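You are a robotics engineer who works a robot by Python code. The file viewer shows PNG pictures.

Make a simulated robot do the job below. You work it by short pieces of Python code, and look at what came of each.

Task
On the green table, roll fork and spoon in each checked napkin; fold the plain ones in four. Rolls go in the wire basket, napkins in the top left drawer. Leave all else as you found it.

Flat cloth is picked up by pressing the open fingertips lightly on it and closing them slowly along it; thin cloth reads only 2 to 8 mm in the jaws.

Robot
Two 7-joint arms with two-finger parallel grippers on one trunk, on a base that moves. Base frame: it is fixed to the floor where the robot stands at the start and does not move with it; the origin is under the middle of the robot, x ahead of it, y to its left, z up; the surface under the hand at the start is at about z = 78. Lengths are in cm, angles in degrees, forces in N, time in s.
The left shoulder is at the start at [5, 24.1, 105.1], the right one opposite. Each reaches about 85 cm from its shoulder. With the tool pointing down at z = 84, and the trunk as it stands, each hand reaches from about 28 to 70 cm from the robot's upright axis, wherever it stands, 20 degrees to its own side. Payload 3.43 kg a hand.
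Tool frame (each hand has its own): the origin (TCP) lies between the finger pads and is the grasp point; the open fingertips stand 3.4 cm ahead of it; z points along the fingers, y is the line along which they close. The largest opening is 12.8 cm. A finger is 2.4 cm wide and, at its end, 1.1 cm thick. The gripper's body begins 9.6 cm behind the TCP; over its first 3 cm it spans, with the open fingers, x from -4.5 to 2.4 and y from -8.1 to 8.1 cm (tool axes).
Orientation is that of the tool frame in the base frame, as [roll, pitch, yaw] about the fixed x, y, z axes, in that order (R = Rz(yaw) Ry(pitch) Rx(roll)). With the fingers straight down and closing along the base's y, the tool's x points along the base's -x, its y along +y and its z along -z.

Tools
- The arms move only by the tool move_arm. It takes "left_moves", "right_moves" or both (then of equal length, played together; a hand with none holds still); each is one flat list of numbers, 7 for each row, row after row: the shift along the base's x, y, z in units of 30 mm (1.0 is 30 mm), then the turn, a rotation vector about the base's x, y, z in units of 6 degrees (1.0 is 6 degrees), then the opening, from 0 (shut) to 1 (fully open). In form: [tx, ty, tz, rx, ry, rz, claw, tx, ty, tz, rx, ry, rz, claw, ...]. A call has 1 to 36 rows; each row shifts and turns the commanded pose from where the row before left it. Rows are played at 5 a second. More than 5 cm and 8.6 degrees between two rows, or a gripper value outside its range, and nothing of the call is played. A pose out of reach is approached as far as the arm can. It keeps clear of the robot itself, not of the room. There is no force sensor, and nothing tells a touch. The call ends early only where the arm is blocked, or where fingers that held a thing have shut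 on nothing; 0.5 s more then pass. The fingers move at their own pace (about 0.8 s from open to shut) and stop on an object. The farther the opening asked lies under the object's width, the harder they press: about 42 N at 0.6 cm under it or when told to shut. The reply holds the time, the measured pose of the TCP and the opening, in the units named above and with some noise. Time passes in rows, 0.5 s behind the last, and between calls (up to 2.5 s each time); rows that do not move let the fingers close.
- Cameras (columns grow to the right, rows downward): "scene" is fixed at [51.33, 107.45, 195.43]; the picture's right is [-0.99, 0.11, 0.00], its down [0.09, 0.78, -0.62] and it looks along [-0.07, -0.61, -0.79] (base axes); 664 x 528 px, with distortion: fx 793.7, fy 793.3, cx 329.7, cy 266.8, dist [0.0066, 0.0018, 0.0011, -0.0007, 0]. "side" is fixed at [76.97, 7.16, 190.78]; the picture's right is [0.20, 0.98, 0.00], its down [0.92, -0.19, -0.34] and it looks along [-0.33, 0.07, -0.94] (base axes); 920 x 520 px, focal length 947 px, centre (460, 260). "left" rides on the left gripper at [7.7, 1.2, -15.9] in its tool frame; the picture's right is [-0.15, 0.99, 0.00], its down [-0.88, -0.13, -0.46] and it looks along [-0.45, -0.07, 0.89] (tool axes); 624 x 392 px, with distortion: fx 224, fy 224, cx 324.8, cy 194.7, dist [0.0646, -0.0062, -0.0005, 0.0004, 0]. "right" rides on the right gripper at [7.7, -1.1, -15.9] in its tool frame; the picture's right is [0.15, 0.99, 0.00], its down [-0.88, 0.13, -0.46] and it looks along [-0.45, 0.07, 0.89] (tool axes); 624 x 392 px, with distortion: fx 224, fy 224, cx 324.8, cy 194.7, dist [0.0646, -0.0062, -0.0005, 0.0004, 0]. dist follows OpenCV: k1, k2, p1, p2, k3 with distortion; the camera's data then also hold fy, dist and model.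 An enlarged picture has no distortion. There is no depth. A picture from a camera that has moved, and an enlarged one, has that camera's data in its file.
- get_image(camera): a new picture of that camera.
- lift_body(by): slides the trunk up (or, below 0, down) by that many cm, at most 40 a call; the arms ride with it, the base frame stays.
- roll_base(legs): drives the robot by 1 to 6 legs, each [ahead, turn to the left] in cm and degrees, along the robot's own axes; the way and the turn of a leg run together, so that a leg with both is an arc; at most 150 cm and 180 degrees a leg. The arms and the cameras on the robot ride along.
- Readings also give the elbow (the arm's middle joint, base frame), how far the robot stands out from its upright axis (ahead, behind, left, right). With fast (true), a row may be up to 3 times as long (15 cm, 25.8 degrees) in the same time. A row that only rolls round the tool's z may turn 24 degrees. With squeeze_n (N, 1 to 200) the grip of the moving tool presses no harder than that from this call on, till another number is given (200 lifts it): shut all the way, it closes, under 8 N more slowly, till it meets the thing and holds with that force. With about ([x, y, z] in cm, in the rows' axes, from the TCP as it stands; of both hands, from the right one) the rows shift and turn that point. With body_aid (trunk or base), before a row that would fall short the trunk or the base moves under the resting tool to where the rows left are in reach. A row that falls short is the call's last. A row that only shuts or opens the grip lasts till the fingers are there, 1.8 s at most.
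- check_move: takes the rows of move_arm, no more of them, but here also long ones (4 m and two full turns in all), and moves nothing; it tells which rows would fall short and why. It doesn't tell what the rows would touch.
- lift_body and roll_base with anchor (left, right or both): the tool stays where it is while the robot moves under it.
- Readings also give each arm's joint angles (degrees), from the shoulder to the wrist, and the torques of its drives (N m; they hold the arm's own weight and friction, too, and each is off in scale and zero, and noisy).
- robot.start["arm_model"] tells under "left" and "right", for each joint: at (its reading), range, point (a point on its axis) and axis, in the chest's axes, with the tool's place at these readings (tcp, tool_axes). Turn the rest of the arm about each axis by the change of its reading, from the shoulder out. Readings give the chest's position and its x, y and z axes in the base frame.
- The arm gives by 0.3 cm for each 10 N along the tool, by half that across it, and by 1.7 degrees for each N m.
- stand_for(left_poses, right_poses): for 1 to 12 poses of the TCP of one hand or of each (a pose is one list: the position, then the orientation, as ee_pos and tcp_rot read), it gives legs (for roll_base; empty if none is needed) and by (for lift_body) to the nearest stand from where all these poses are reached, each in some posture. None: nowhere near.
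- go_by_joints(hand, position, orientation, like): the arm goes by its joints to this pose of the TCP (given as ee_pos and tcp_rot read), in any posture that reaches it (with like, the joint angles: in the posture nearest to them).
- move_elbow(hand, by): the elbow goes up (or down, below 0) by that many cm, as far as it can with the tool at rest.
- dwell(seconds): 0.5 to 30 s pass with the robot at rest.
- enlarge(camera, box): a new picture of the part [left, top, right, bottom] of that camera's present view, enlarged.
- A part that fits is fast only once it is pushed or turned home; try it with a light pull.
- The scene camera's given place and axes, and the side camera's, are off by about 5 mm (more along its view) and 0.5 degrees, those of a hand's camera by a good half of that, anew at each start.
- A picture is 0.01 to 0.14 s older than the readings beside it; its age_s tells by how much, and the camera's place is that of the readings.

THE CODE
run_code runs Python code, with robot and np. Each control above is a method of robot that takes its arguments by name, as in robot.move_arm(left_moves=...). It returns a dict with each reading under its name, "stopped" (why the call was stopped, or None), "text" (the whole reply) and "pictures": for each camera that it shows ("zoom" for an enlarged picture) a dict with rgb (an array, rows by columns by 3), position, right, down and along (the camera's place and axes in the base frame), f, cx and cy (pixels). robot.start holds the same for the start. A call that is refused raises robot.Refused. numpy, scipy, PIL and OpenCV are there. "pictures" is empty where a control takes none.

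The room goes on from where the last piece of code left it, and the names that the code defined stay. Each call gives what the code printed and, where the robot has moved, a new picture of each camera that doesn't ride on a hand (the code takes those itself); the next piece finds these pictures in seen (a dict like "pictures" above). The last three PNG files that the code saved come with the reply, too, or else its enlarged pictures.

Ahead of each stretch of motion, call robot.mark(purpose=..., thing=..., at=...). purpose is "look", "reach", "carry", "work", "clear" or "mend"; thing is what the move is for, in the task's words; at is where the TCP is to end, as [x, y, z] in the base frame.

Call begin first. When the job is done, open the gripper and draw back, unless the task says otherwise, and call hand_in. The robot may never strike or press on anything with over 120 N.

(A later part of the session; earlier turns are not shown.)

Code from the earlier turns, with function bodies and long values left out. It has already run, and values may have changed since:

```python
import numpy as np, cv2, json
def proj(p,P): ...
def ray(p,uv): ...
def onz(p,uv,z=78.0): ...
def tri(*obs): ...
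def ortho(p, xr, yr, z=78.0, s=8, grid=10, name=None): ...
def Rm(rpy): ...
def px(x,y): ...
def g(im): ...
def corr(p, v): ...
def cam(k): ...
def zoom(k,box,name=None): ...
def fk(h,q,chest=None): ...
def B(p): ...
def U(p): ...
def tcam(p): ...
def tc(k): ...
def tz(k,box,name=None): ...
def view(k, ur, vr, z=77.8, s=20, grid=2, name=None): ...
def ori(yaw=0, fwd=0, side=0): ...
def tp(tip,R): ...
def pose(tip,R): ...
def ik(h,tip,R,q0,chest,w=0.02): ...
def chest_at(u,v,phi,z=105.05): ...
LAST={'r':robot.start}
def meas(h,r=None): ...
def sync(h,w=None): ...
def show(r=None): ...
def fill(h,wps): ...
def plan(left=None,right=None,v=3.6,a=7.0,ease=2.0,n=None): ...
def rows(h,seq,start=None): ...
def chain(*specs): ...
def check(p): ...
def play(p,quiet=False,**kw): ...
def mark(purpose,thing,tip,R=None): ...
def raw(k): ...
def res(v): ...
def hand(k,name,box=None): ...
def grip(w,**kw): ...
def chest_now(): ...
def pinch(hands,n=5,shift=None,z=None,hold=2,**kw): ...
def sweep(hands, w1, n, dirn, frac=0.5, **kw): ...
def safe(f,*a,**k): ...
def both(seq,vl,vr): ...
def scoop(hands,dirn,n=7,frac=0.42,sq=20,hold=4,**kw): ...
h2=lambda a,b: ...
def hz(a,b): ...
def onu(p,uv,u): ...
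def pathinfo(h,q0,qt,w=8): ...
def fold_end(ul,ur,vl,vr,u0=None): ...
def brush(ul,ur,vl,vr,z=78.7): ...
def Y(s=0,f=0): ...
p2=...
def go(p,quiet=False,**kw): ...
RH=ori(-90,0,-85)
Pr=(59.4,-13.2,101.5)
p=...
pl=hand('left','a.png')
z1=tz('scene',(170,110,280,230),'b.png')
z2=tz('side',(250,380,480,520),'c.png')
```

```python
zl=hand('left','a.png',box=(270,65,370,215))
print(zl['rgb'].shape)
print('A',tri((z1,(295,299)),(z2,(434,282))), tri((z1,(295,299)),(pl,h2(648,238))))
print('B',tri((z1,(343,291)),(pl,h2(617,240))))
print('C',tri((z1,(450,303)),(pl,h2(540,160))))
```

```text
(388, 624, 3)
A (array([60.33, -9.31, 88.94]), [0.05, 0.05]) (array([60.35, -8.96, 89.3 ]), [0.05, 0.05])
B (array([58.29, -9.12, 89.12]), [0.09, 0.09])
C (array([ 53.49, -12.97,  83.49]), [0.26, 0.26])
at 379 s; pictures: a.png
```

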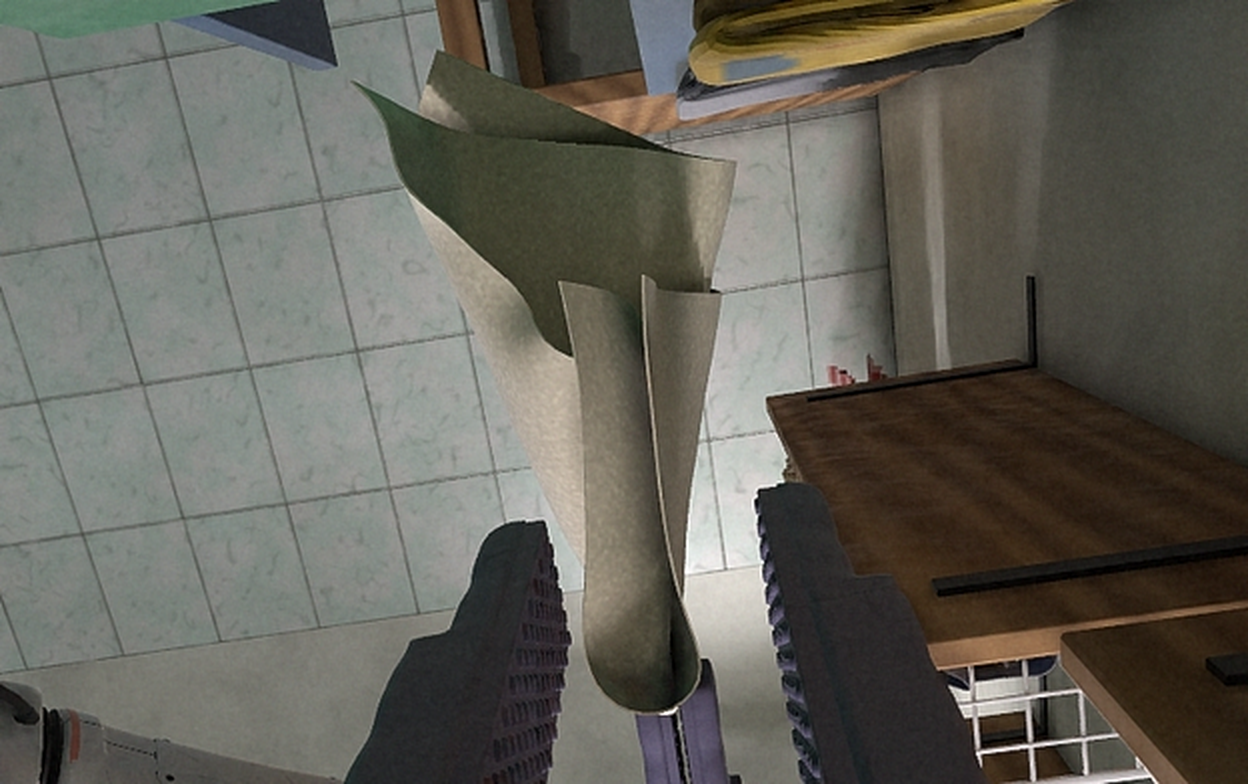

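```python
RH2=ori(-90,0,-90)
p=chain(dict(left=[((61.45,-6.0,91.2),RH2,3.0)],v=2.2),dict(left=[((61.5,-11.4,91.2),RH2,3.0)],v=1.2))
go(p)
zl=hand('left','a.png',box=(270,100,380,230))
z1=tz('scene',(180,120,270,210),'b.png')
z2=tz('side',(270,390,430,510),'c.png')
```

```text
check: 13 rows; every row is in reach
t 382.0 stopped None base [13.02, -0.13, 14.6] chest [13.0, 0.0, 104.86]
  left tip [ 61.43 -11.44  91.23] err [-0.07 -0.04  0.03] [ 0.  -0.1  0.2] w 2.95 q [54.4, 20.6, -61.0, 81.6, 137.7, -47.1, -79.6] tq [13.94, -0.37, 6.12, 3.5, 0.62, 0.28, 0.01]
  right tip [ 59.35 -13.19 101.51] err [-0.05  0.01  0.01] [ 0.  -0.3  0.1] w 0.18 q [-51.9, 146.7, 79.3, 87.6, -59.0, 101.9, 151.3] tq [12.28, 1.0, 5.82, -2.25, -0.02, 0.01, 0.0]
at 382 s; pictures: scene, side, a.png, b.png, c.png
```

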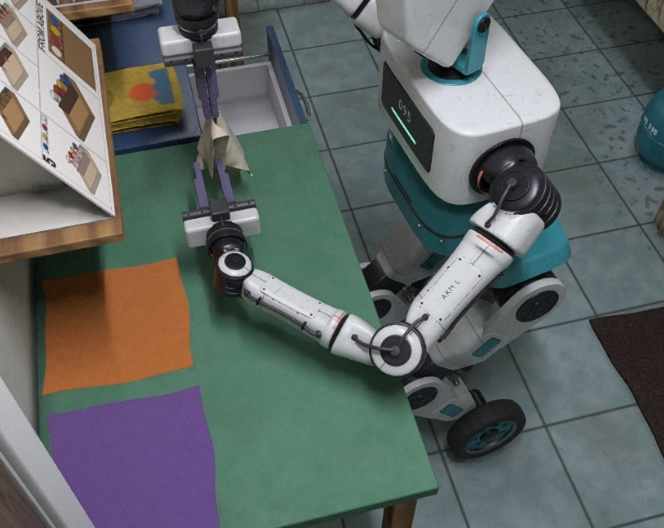

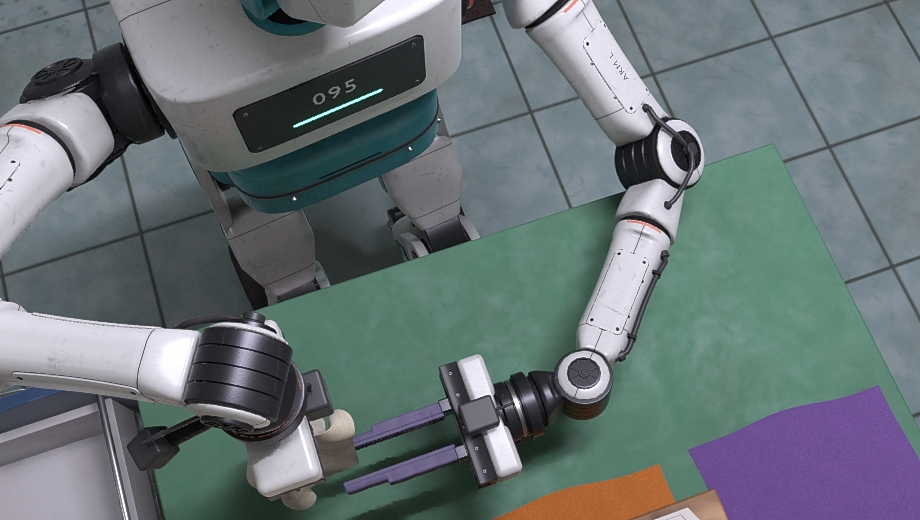

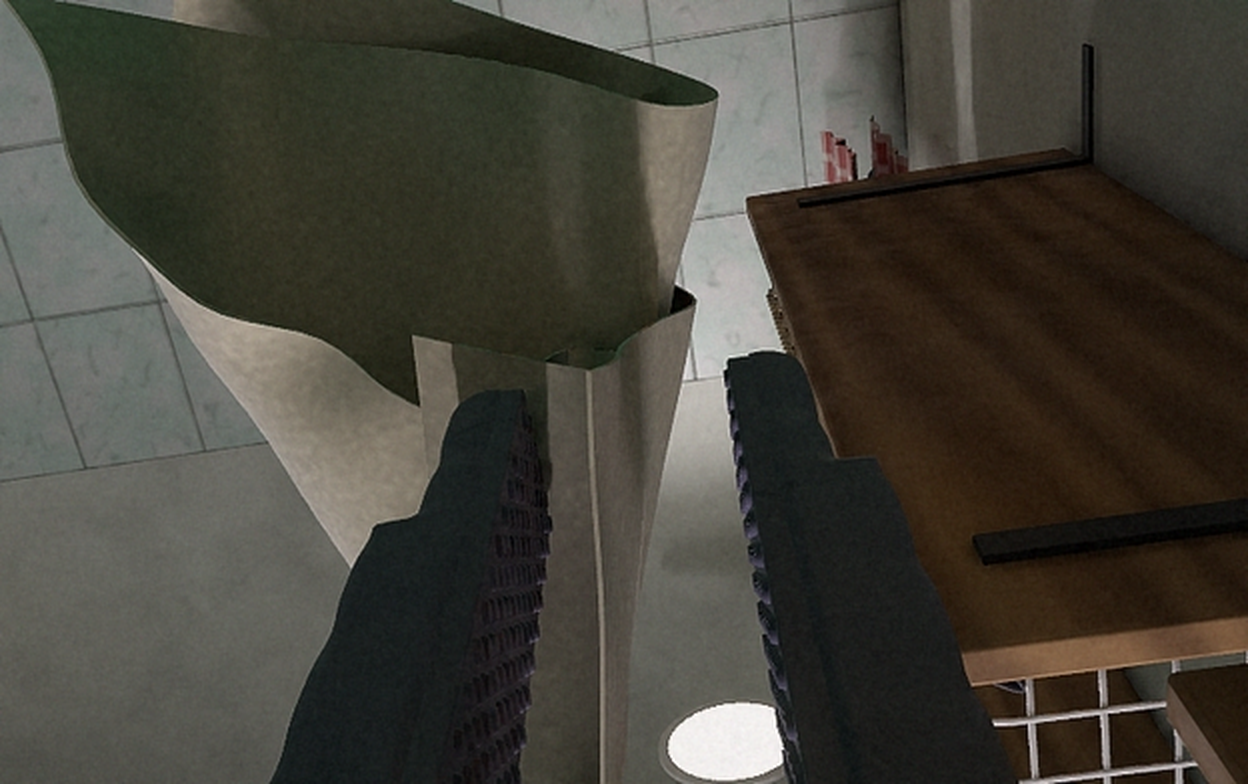

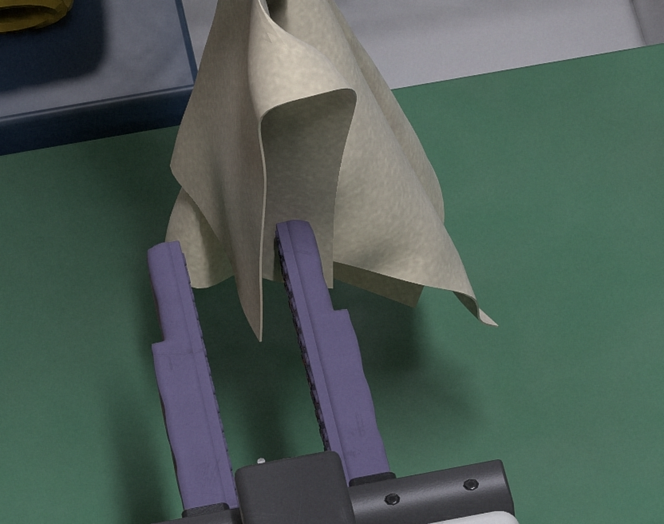

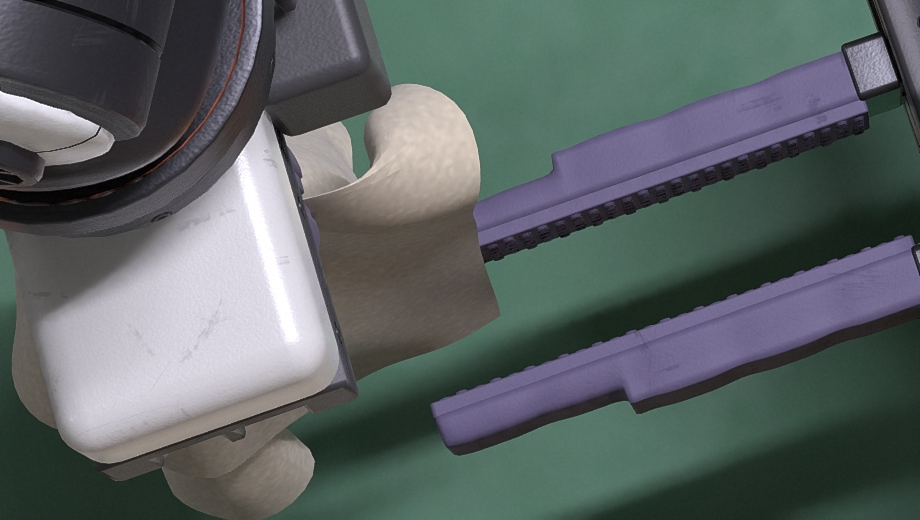

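```python
p=chain(dict(left=[((61.0,-11.5,91.2),RH2,0)],n=5),dict(left=[(None,None,0)],n=4))
go(p,squeeze_n=25)
r=LAST['r']
# choreography: P = right tips, rel = left tips relative to P
def step(P,yaw,rel,side): 
    P=np.array(P,float); return (tuple(P+np.array(rel)),ori(-90,0,side),0),(tuple(P),ori(yaw),0)
S=[step((60,-15.5,101),-250,(2.4,3.6,-8.8),-78),step((60.7,-18.5,100.5),-225,(1.5,6.6,-6.9),-62),step((61.3,-21.5,100),-200,(-1.0,8.4,-4.6),-46),step((61.5,-24,99.5),-180,(-3.0,8.8,-2.4),-35)]
S2=[step((54,-24,90.8),-180,(-3.3,8.9,-1.2),-33),step((51,-18.5,85),-180,(-3.5,9.0,-0.5),-32),step((48.5,-12.5,79.5),-180,(-3.6,9.0,0.0),-32)]
p1=chain(dict(left=[s[0] for s in S],right=[s[1] for s in S],v=2,a=7))
print(check(p1))
pall=chain(dict(left=[s[0] for s in S+S2],right=[s[1] for s in S+S2],v=4,a=8.4))
print(check(pall))
```

```text
check: 9 rows; every row is in reach
t 384.4 stopped None base [13.02, -0.13, 14.6] chest [13.0, 0.0, 104.86]
  left tip [ 60.97 -11.48  91.16] err [-0.03  0.02 -0.04] [ 0.  -0.1  0.2] w 0.18 q [53.9, 21.1, -61.1, 82.9, 137.3, -46.4, -79.3] tq [13.16, -0.78, 6.71, 3.24, 0.65, 0.25, -0.01]
  right tip [ 59.35 -13.19 101.51] err [-0.05  0.01  0.01] [ 0.  -0.3  0.1] w 0.18 q [-51.9, 146.7, 79.3, 87.6, -59.0, 101.9, 151.3] tq [12.42, 1.13, 5.71, -2.45, -0.03, 0.03, 0.02]
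check: 15 rows; every row is in reach
every row is in reach
check: 25 rows; every row is in reach
every row is in reach
at 384 s; pictures: scene, side
```

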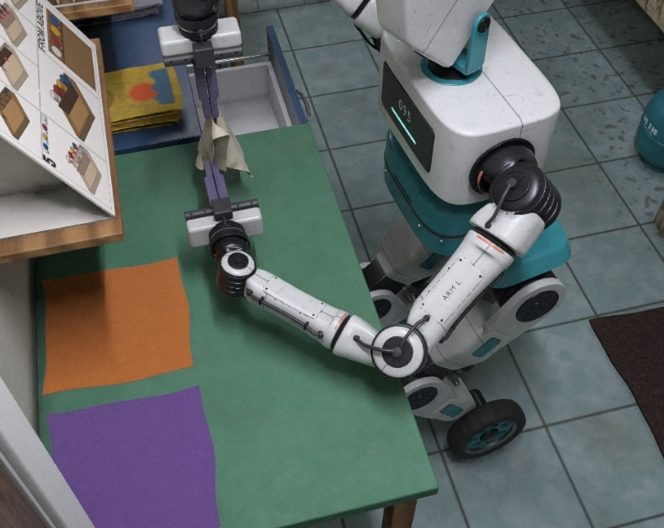

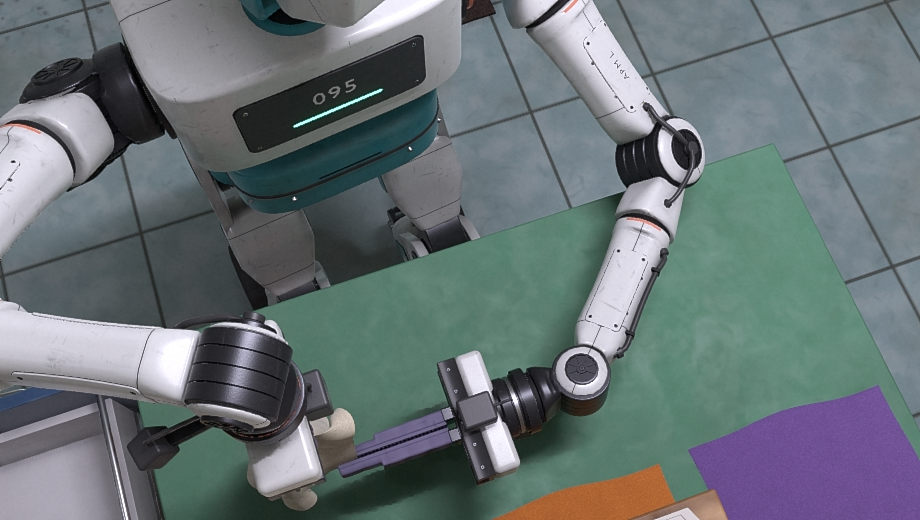

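```python
mark('mend','beige napkin',(48.5,-12.5,79.5),Y())
go(p1,squeeze_n=25)
z1=tz('scene',(140,30,310,230),'b.png')
hand('right','a.png')
hand('left','c.png')
```

```text
check: 15 rows; every row is in reach
t 387.9 stopped None base [13.02, -0.13, 14.6] chest [12.99, 0.0, 104.93]
  left tip [ 58.38 -15.2   97.09] err [-0.12 -0.   -0.01] [ 0.2 -0.3  0.2] w 0.18 q [108.2, 4.2, -88.0, 75.2, 121.3, -65.9, -26.3] tq [13.06, 1.33, 6.83, -2.0, 0.15, 0.54, -0.09]
  right tip [ 61.45 -23.96  99.55] err [-0.05  0.04  0.05] [ 0.2 -0.  -0.1] w 0.18 q [-45.2, 134.1, 65.4, 89.4, -60.1, 99.7, 46.2] tq [11.55, 4.28, 6.12, -2.19, -0.12, -0.01, 0.01]
at 389 s; pictures: scene, side, b.png, a.png, c.png
```

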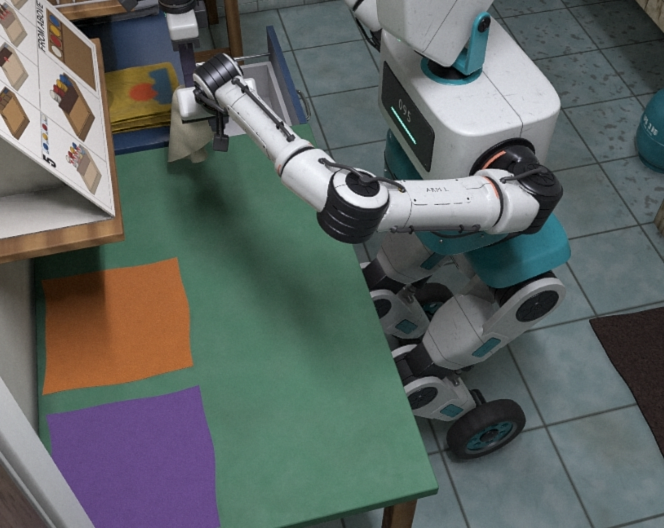

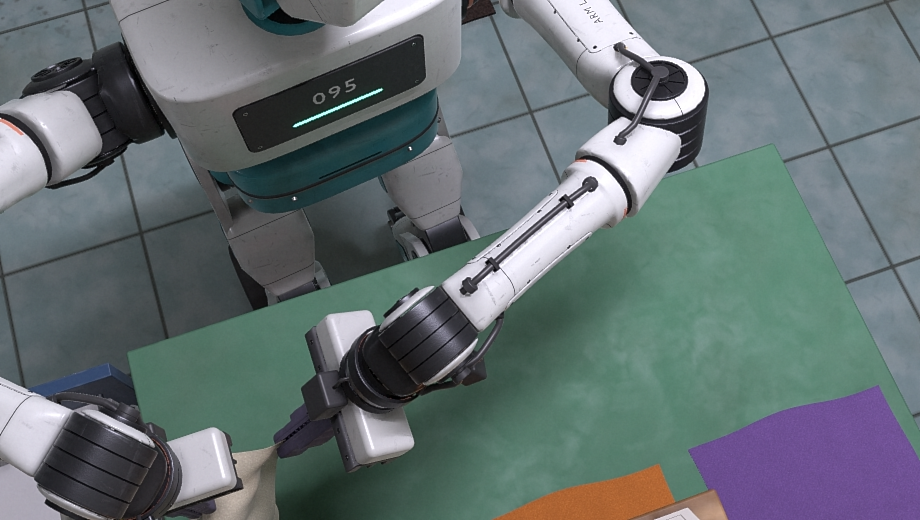

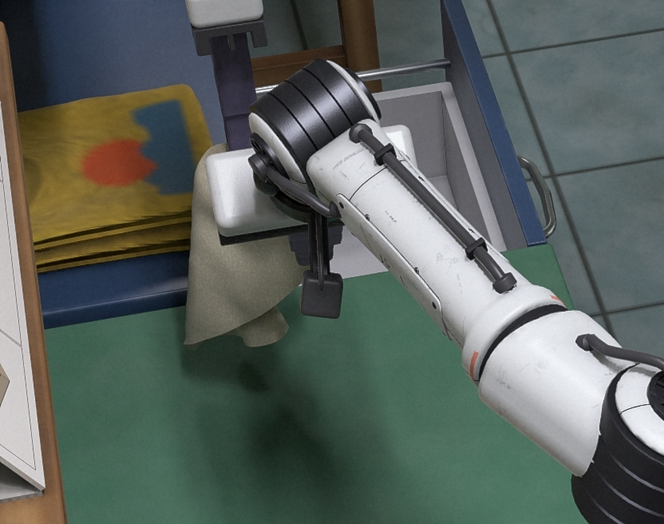

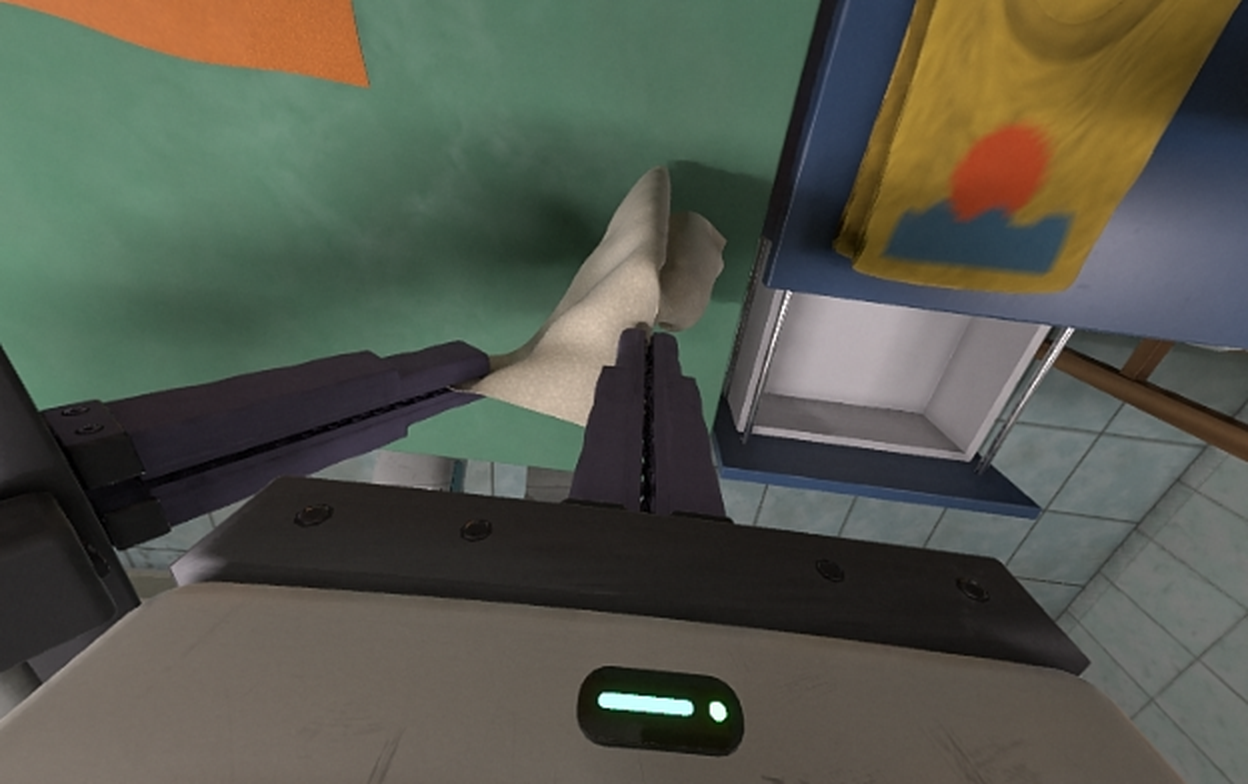

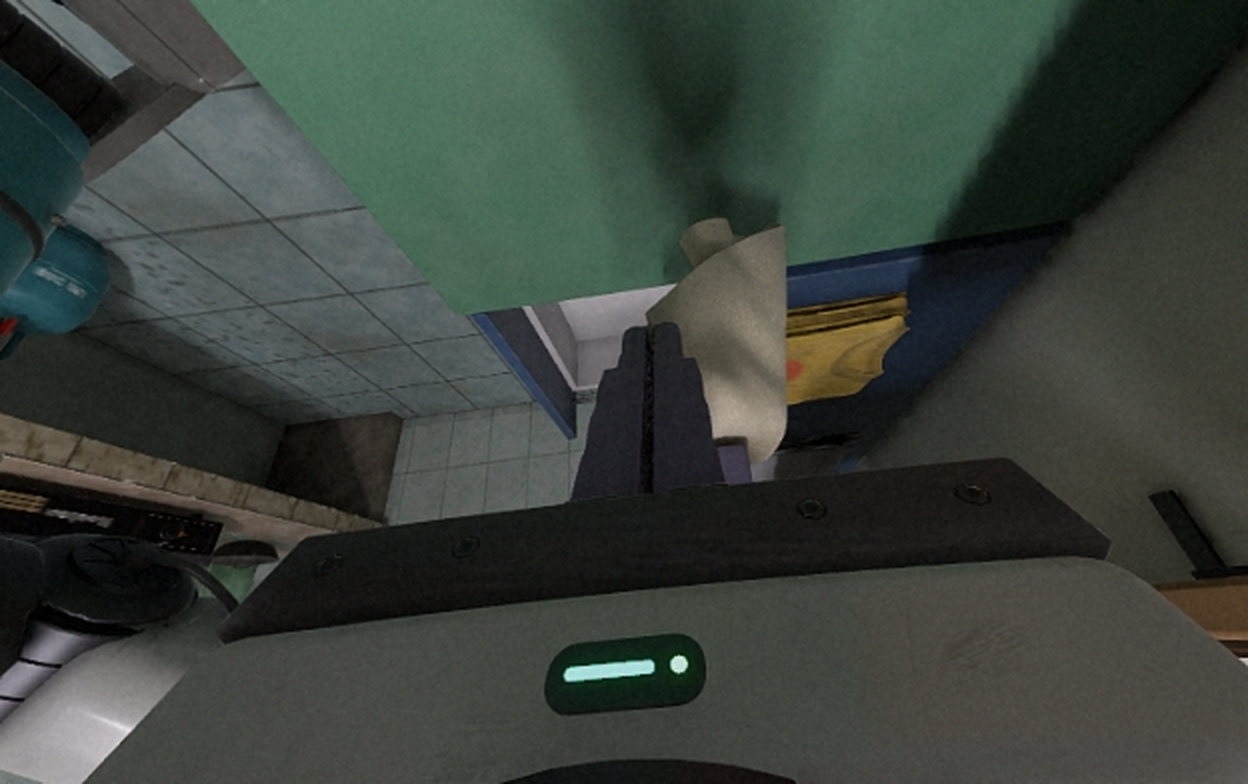

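```python
S2=[step((55.5,-24,93),-180,(-3.3,8.9,-1.5),-33),step((52.8,-21.5,88.5),-180,(-3.4,9.0,-0.8),-32),step((50.8,-17,83.8),-180,(-3.5,9.0,-0.4),-32),step((49,-12,79.6),-180,(-3.6,9.0,0.2),-32)]
p=chain(dict(left=[s[0] for s in S2],right=[s[1] for s in S2],v=1.6,a=7))
go(p,squeeze_n=25)
z1=tz('scene',(170,110,340,290),'b.png')
hand('right','a.png')
tz('side',(130,300,480,520),'c.png')
```

```text
check: 20 rows; every row is in reach
t 394.1 stopped None base [13.02, -0.13, 14.6] chest [13.01, 0.0, 104.93]
  left tip [45.33 -2.99 79.74] err [-0.07  0.01 -0.06] [-0.2 -0.2  0. ] w 0.18 q [103.4, 30.5, -108.5, 123.6, 98.0, -42.0, -8.5] tq [10.68, 0.51, 6.22, -0.36, 0.03, 0.36, -0.1]
  right tip [ 48.91 -11.94  79.63] err [-0.09  0.06  0.03] [ 0.2 -0.  -0.2] w 0.18 q [-55.5, 144.3, 56.0, 126.2, -73.3, 64.8, 85.3] tq [10.26, 0.42, 5.13, -1.32, -0.11, 0.19, -0.07]
at 394 s; pictures: scene, side, b.png, a.png, c.png
```

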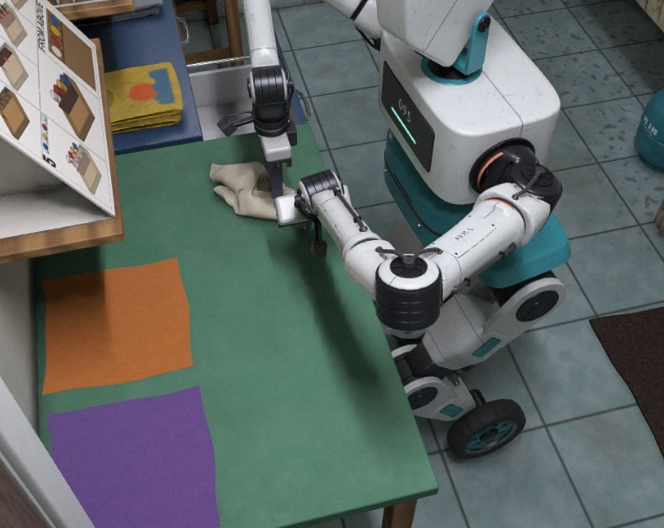

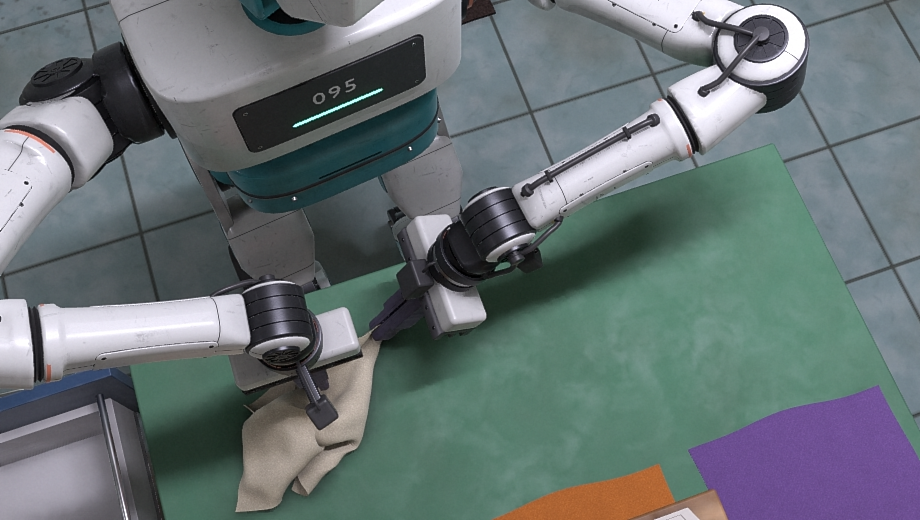

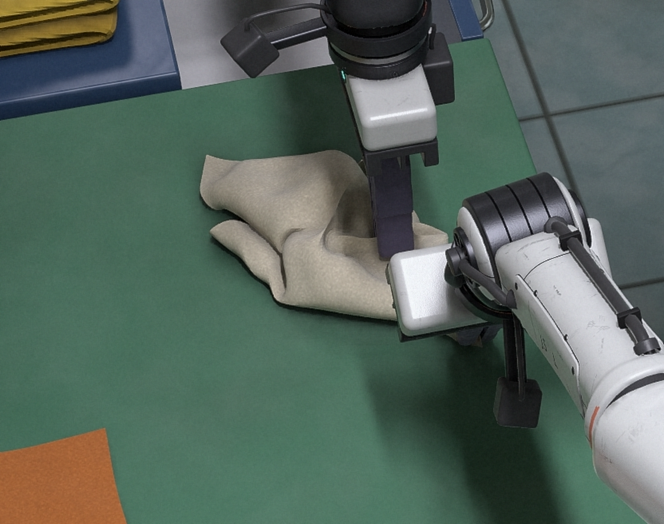

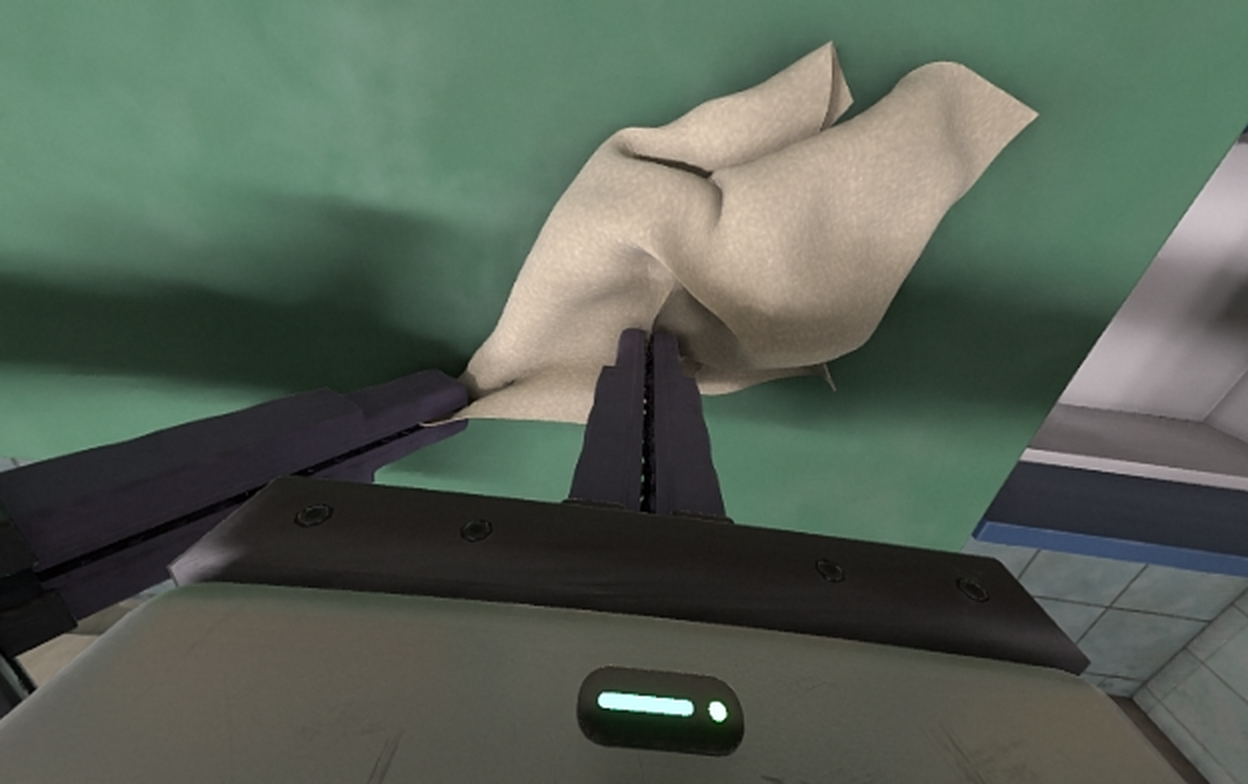

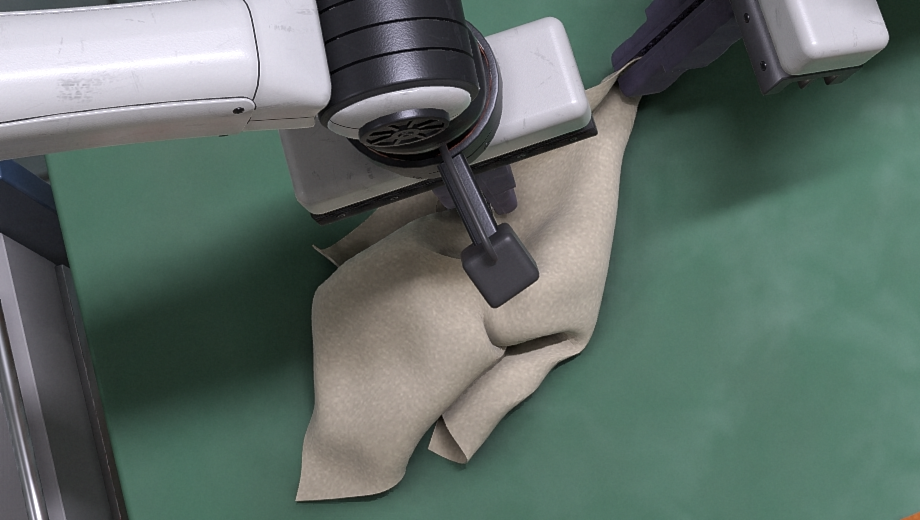

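```python
zr=hand('right','a.png',box=(335,140,445,220))
zs=tz('side',(225,370,300,430),'c.png')
zc=tz('scene',(235,140,305,215),'b.png')
```

```text
at 394 s; pictures: a.png, c.png, b.png
```

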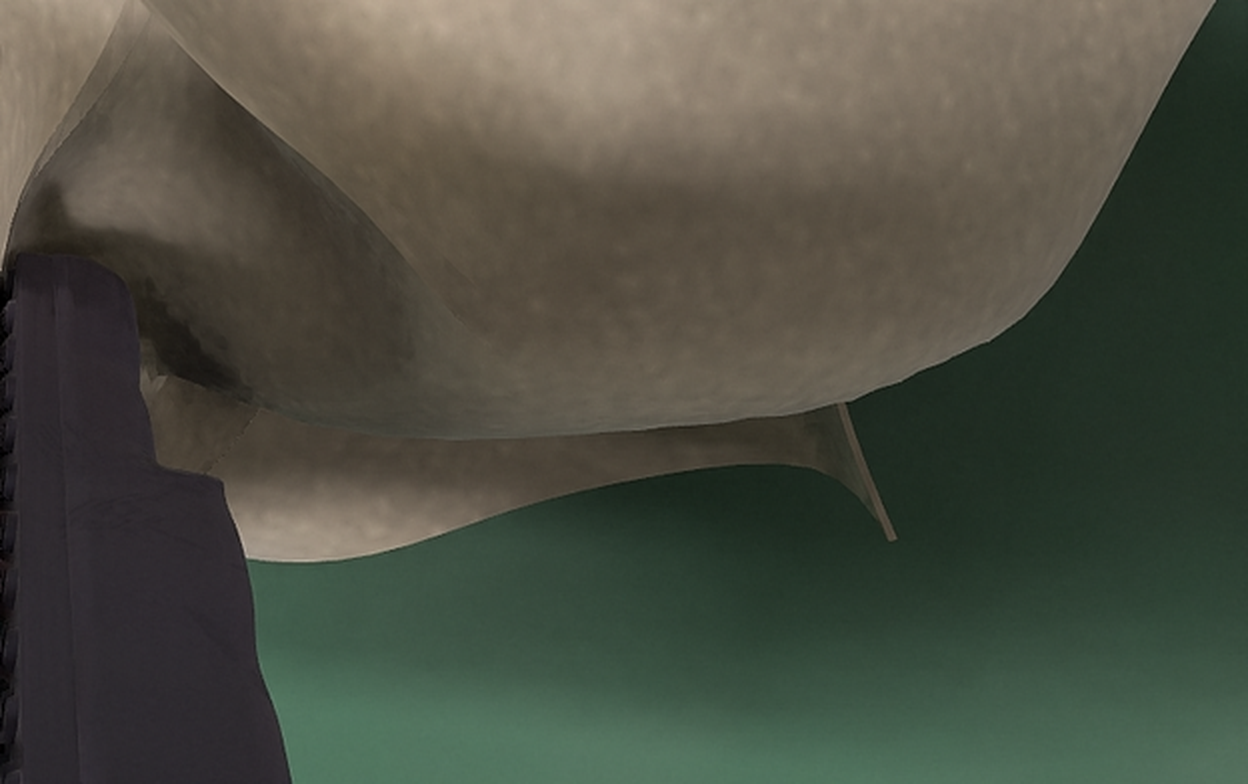

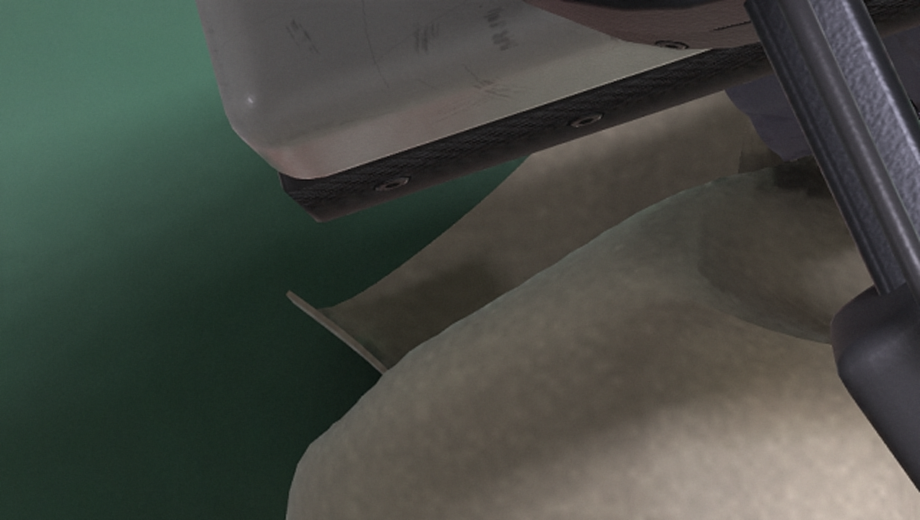

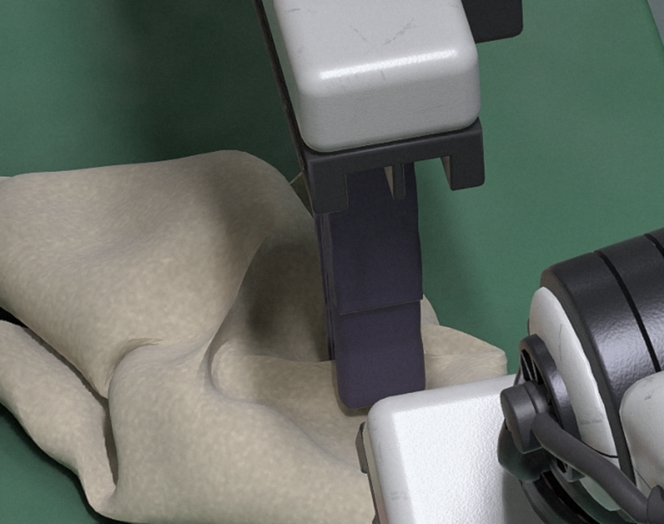

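```python
tipB=tri((zr,hz(893,540)),(zs,(289,293))); print('tip',tipB)
print('base',onz(zr,hz(790,464),78.2),onz(zs,(338,308),78.2))
zt=tipB[0][2]
print('top edge',onz(zr,hz(843,403),zt),onz(zs,(385,372),zt), onz(zr,hz(843,403),zt-0.5),onz(zs,(385,372),zt-0.5))
print('bulge front', onz(zr,hz(843,403),80),onz(zs,(385,372),80), onz(zr,hz(843,403),81.5),onz(zs,(385,372),81.5))
print('AB edge', onz(zr,hz(600,485),78.2),onz(zs,(450,215),78.2))
```

```text
tip (array([ 48.87, -20.78,  80.51]), [0.07, 0.07])
base [ 48.61489876 -20.66883251  78.2       ] [ 48.63696206 -20.52615835  78.2       ]
top edge [ 50.20215982 -19.90527951  80.51      ] [ 50.27086094 -19.80561642  80.51      ] [ 50.01828245 -20.14105071  80.01      ] [ 50.14877485 -19.87836342  80.01      ]
bulge front [ 50.0146049  -20.14576613  80.        ] [ 50.14633313 -19.87981836  80.        ] [ 50.56623701 -19.43845253  81.5       ] [ 50.5125914  -19.66157735  81.5       ]
AB edge [ 48.09111664 -18.78762073  78.2       ] [ 47.88621394 -18.72939538  78.2       ]
at 394 s; pictures: none, as the robot has not moved
```

```python
mark('mend','beige napkin',(49.0,-20.7,78.7),ori(-147))
p=chain(dict(right=[((49,-12,79.6),Y(),2.2)],n=3),dict(right=[((49,-12,79.6),Y(),2.2)],n=1),
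        dict(right=[((48.6,-12.6,84.5),ori(-176),2.2),((48.6,-20,84.5),ori(-149),2.4),((48.9,-20.8,81.8),ori(-147),2.4)],v=2.2,a=7))
go(p,squeeze_n=25)
zr=hand('right','a.png',box=(250,90,400,220))
zs=tz('side',(200,340,360,460),'c.png')
zc=tz('scene',(205,130,325,235),'b.png')
print([2*np.array(proj(zr,np.array(P))) for P in [(48.87,-20.78,80.5),(50.2,-19.9,80.5)]])
```

```text
check: 15 rows; every row is in reach
t 402.7 stopped None base [13.02, -0.13, 14.6] chest [13.0, 0.0, 104.98]
  left tip [45.32 -2.99 79.77] err [-0.08  0.01 -0.03] [-0.2 -0.2  0. ] w 0.18 q [103.4, 30.5, -108.6, 123.6, 97.9, -42.0, -8.6] tq [11.16, -0.27, 6.36, -0.47, 0.0, 0.59, 0.0]
  right tip [ 48.76 -20.77  81.73] err [-0.14  0.03 -0.07] [ 0.2  0.2 -0.3] w 2.2 q [-49.2, 124.1, 52.4, 131.4, -74.6, 74.4, 40.0] tq [9.18, 2.95, 5.37, -0.99, 0.03, 0.06, -0.07]
[array([604.4703068 , 488.79252663]), array([617.68640815, 393.55197634])]
at 403 s; pictures: scene, side, a.png, c.png, b.png
```

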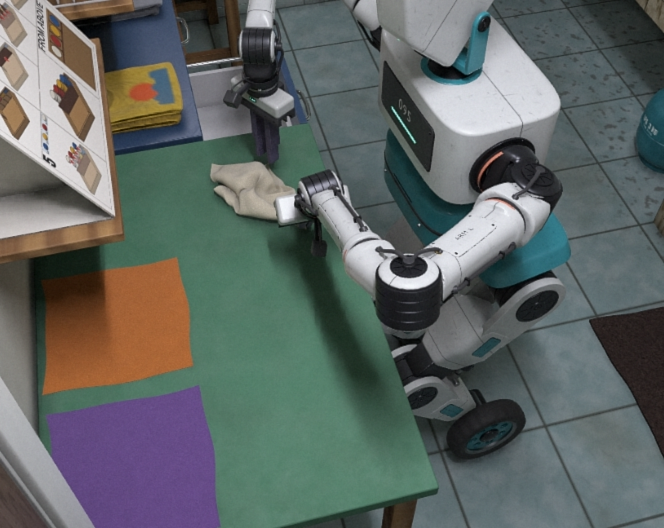

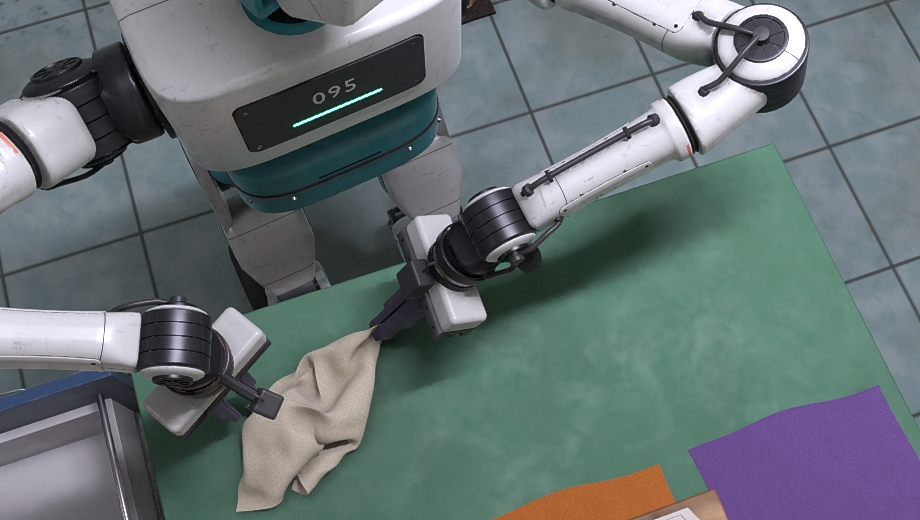

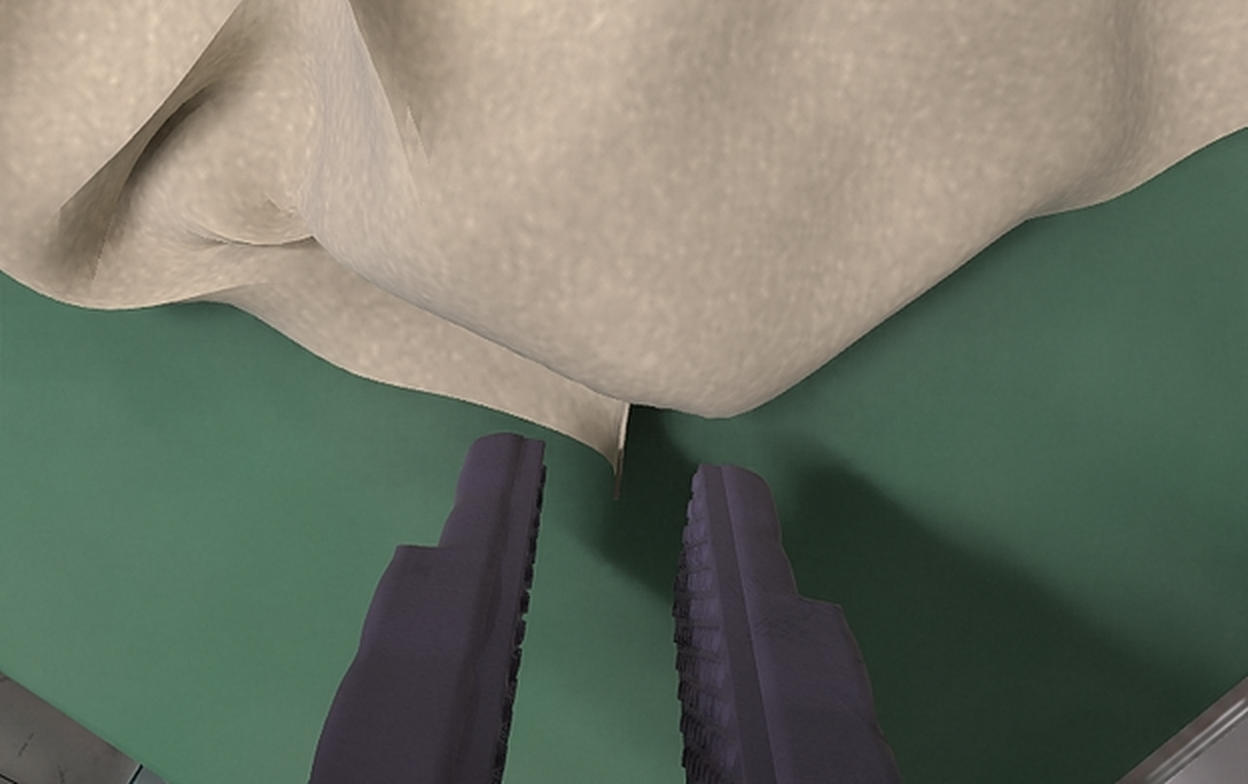

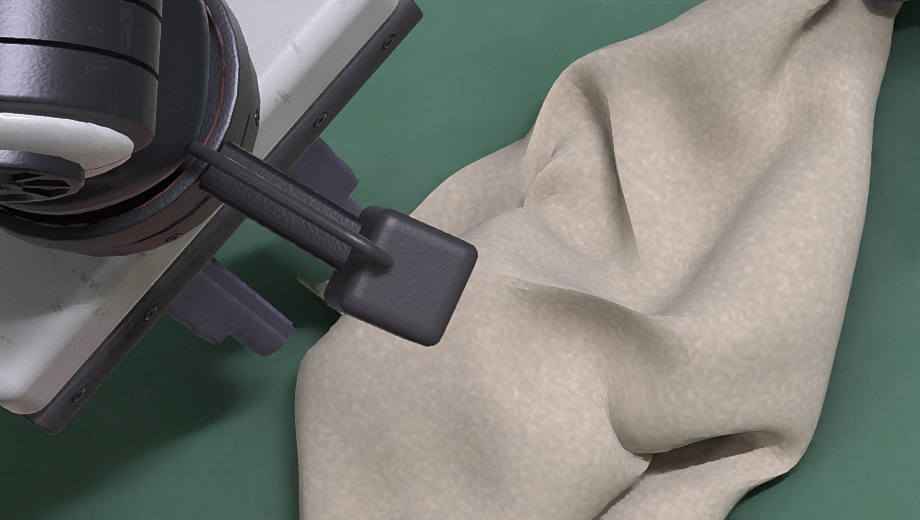

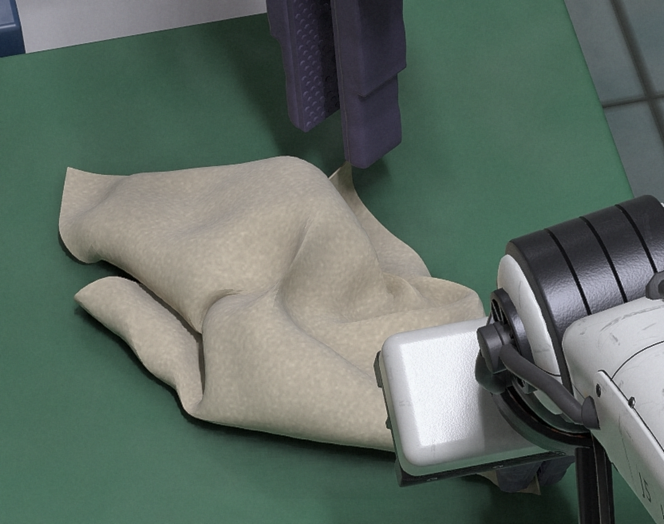

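```python
p=chain(dict(right=[((49.2,-20.6,78.5),ori(-147),2.2)],n=4),dict(right=[(None,None,0)],n=6))
go(p,squeeze_n=25)
p=chain(dict(right=[((48.4,-21.2,79.3),ori(-150),0),((46.2,-22.3,81.5),ori(-165),0)],v=1.2,a=6))
go(p,squeeze_n=25)
zr=hand('right','a.png',box=(230,60,420,220))
zs=tz('side',(170,300,400,520),'c.png')
```

```text
check: 10 rows; every row is in reach
t 410.6 stopped None base [13.02, -0.13, 14.6] chest [13.0, 0.0, 104.89]
  left tip [45.32 -2.99 79.77] err [-0.08  0.01 -0.03] [-0.2 -0.2  0. ] w 0.18 q [103.5, 30.5, -108.5, 123.6, 98.1, -42.1, -8.6] tq [11.12, -0.18, 6.22, -0.63, 0.04, 0.6, 0.0]
  right tip [ 49.12 -20.52  78.52] err [-0.08  0.08  0.02] [ 0.3  0.2 -0.3] w 0.18 q [-49.1, 128.0, 44.7, 131.2, -78.0, 66.4, 40.9] tq [9.08, 3.15, 5.22, -0.84, 0.0, 0.0, 0.0]
check: 6 rows; every row is in reach
t 412.1 stopped None base [13.02, -0.13, 14.6] chest [13.0, 0.0, 104.89]
  left tip [45.33 -2.98 79.76] err [-0.07  0.02 -0.04] [-0.2 -0.2  0. ] w 0.18 q [103.5, 30.5, -108.5, 123.6, 98.1, -42.1, -8.6] tq [11.41, -0.61, 6.67, -0.6, 0.01, 0.58, -0.03]
  right tip [ 46.1  -22.28  81.46] err [-0.1   0.02 -0.04] [0.2 0.1 0.1] w 0.18 q [-39.6, 121.8, 42.7, 137.4, -74.1, 71.4, 57.7] tq [7.25, 4.68, 4.97, -1.4, 0.09, 0.03, 0.0]
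at 412 s; pictures: scene, side, a.png, c.png
```

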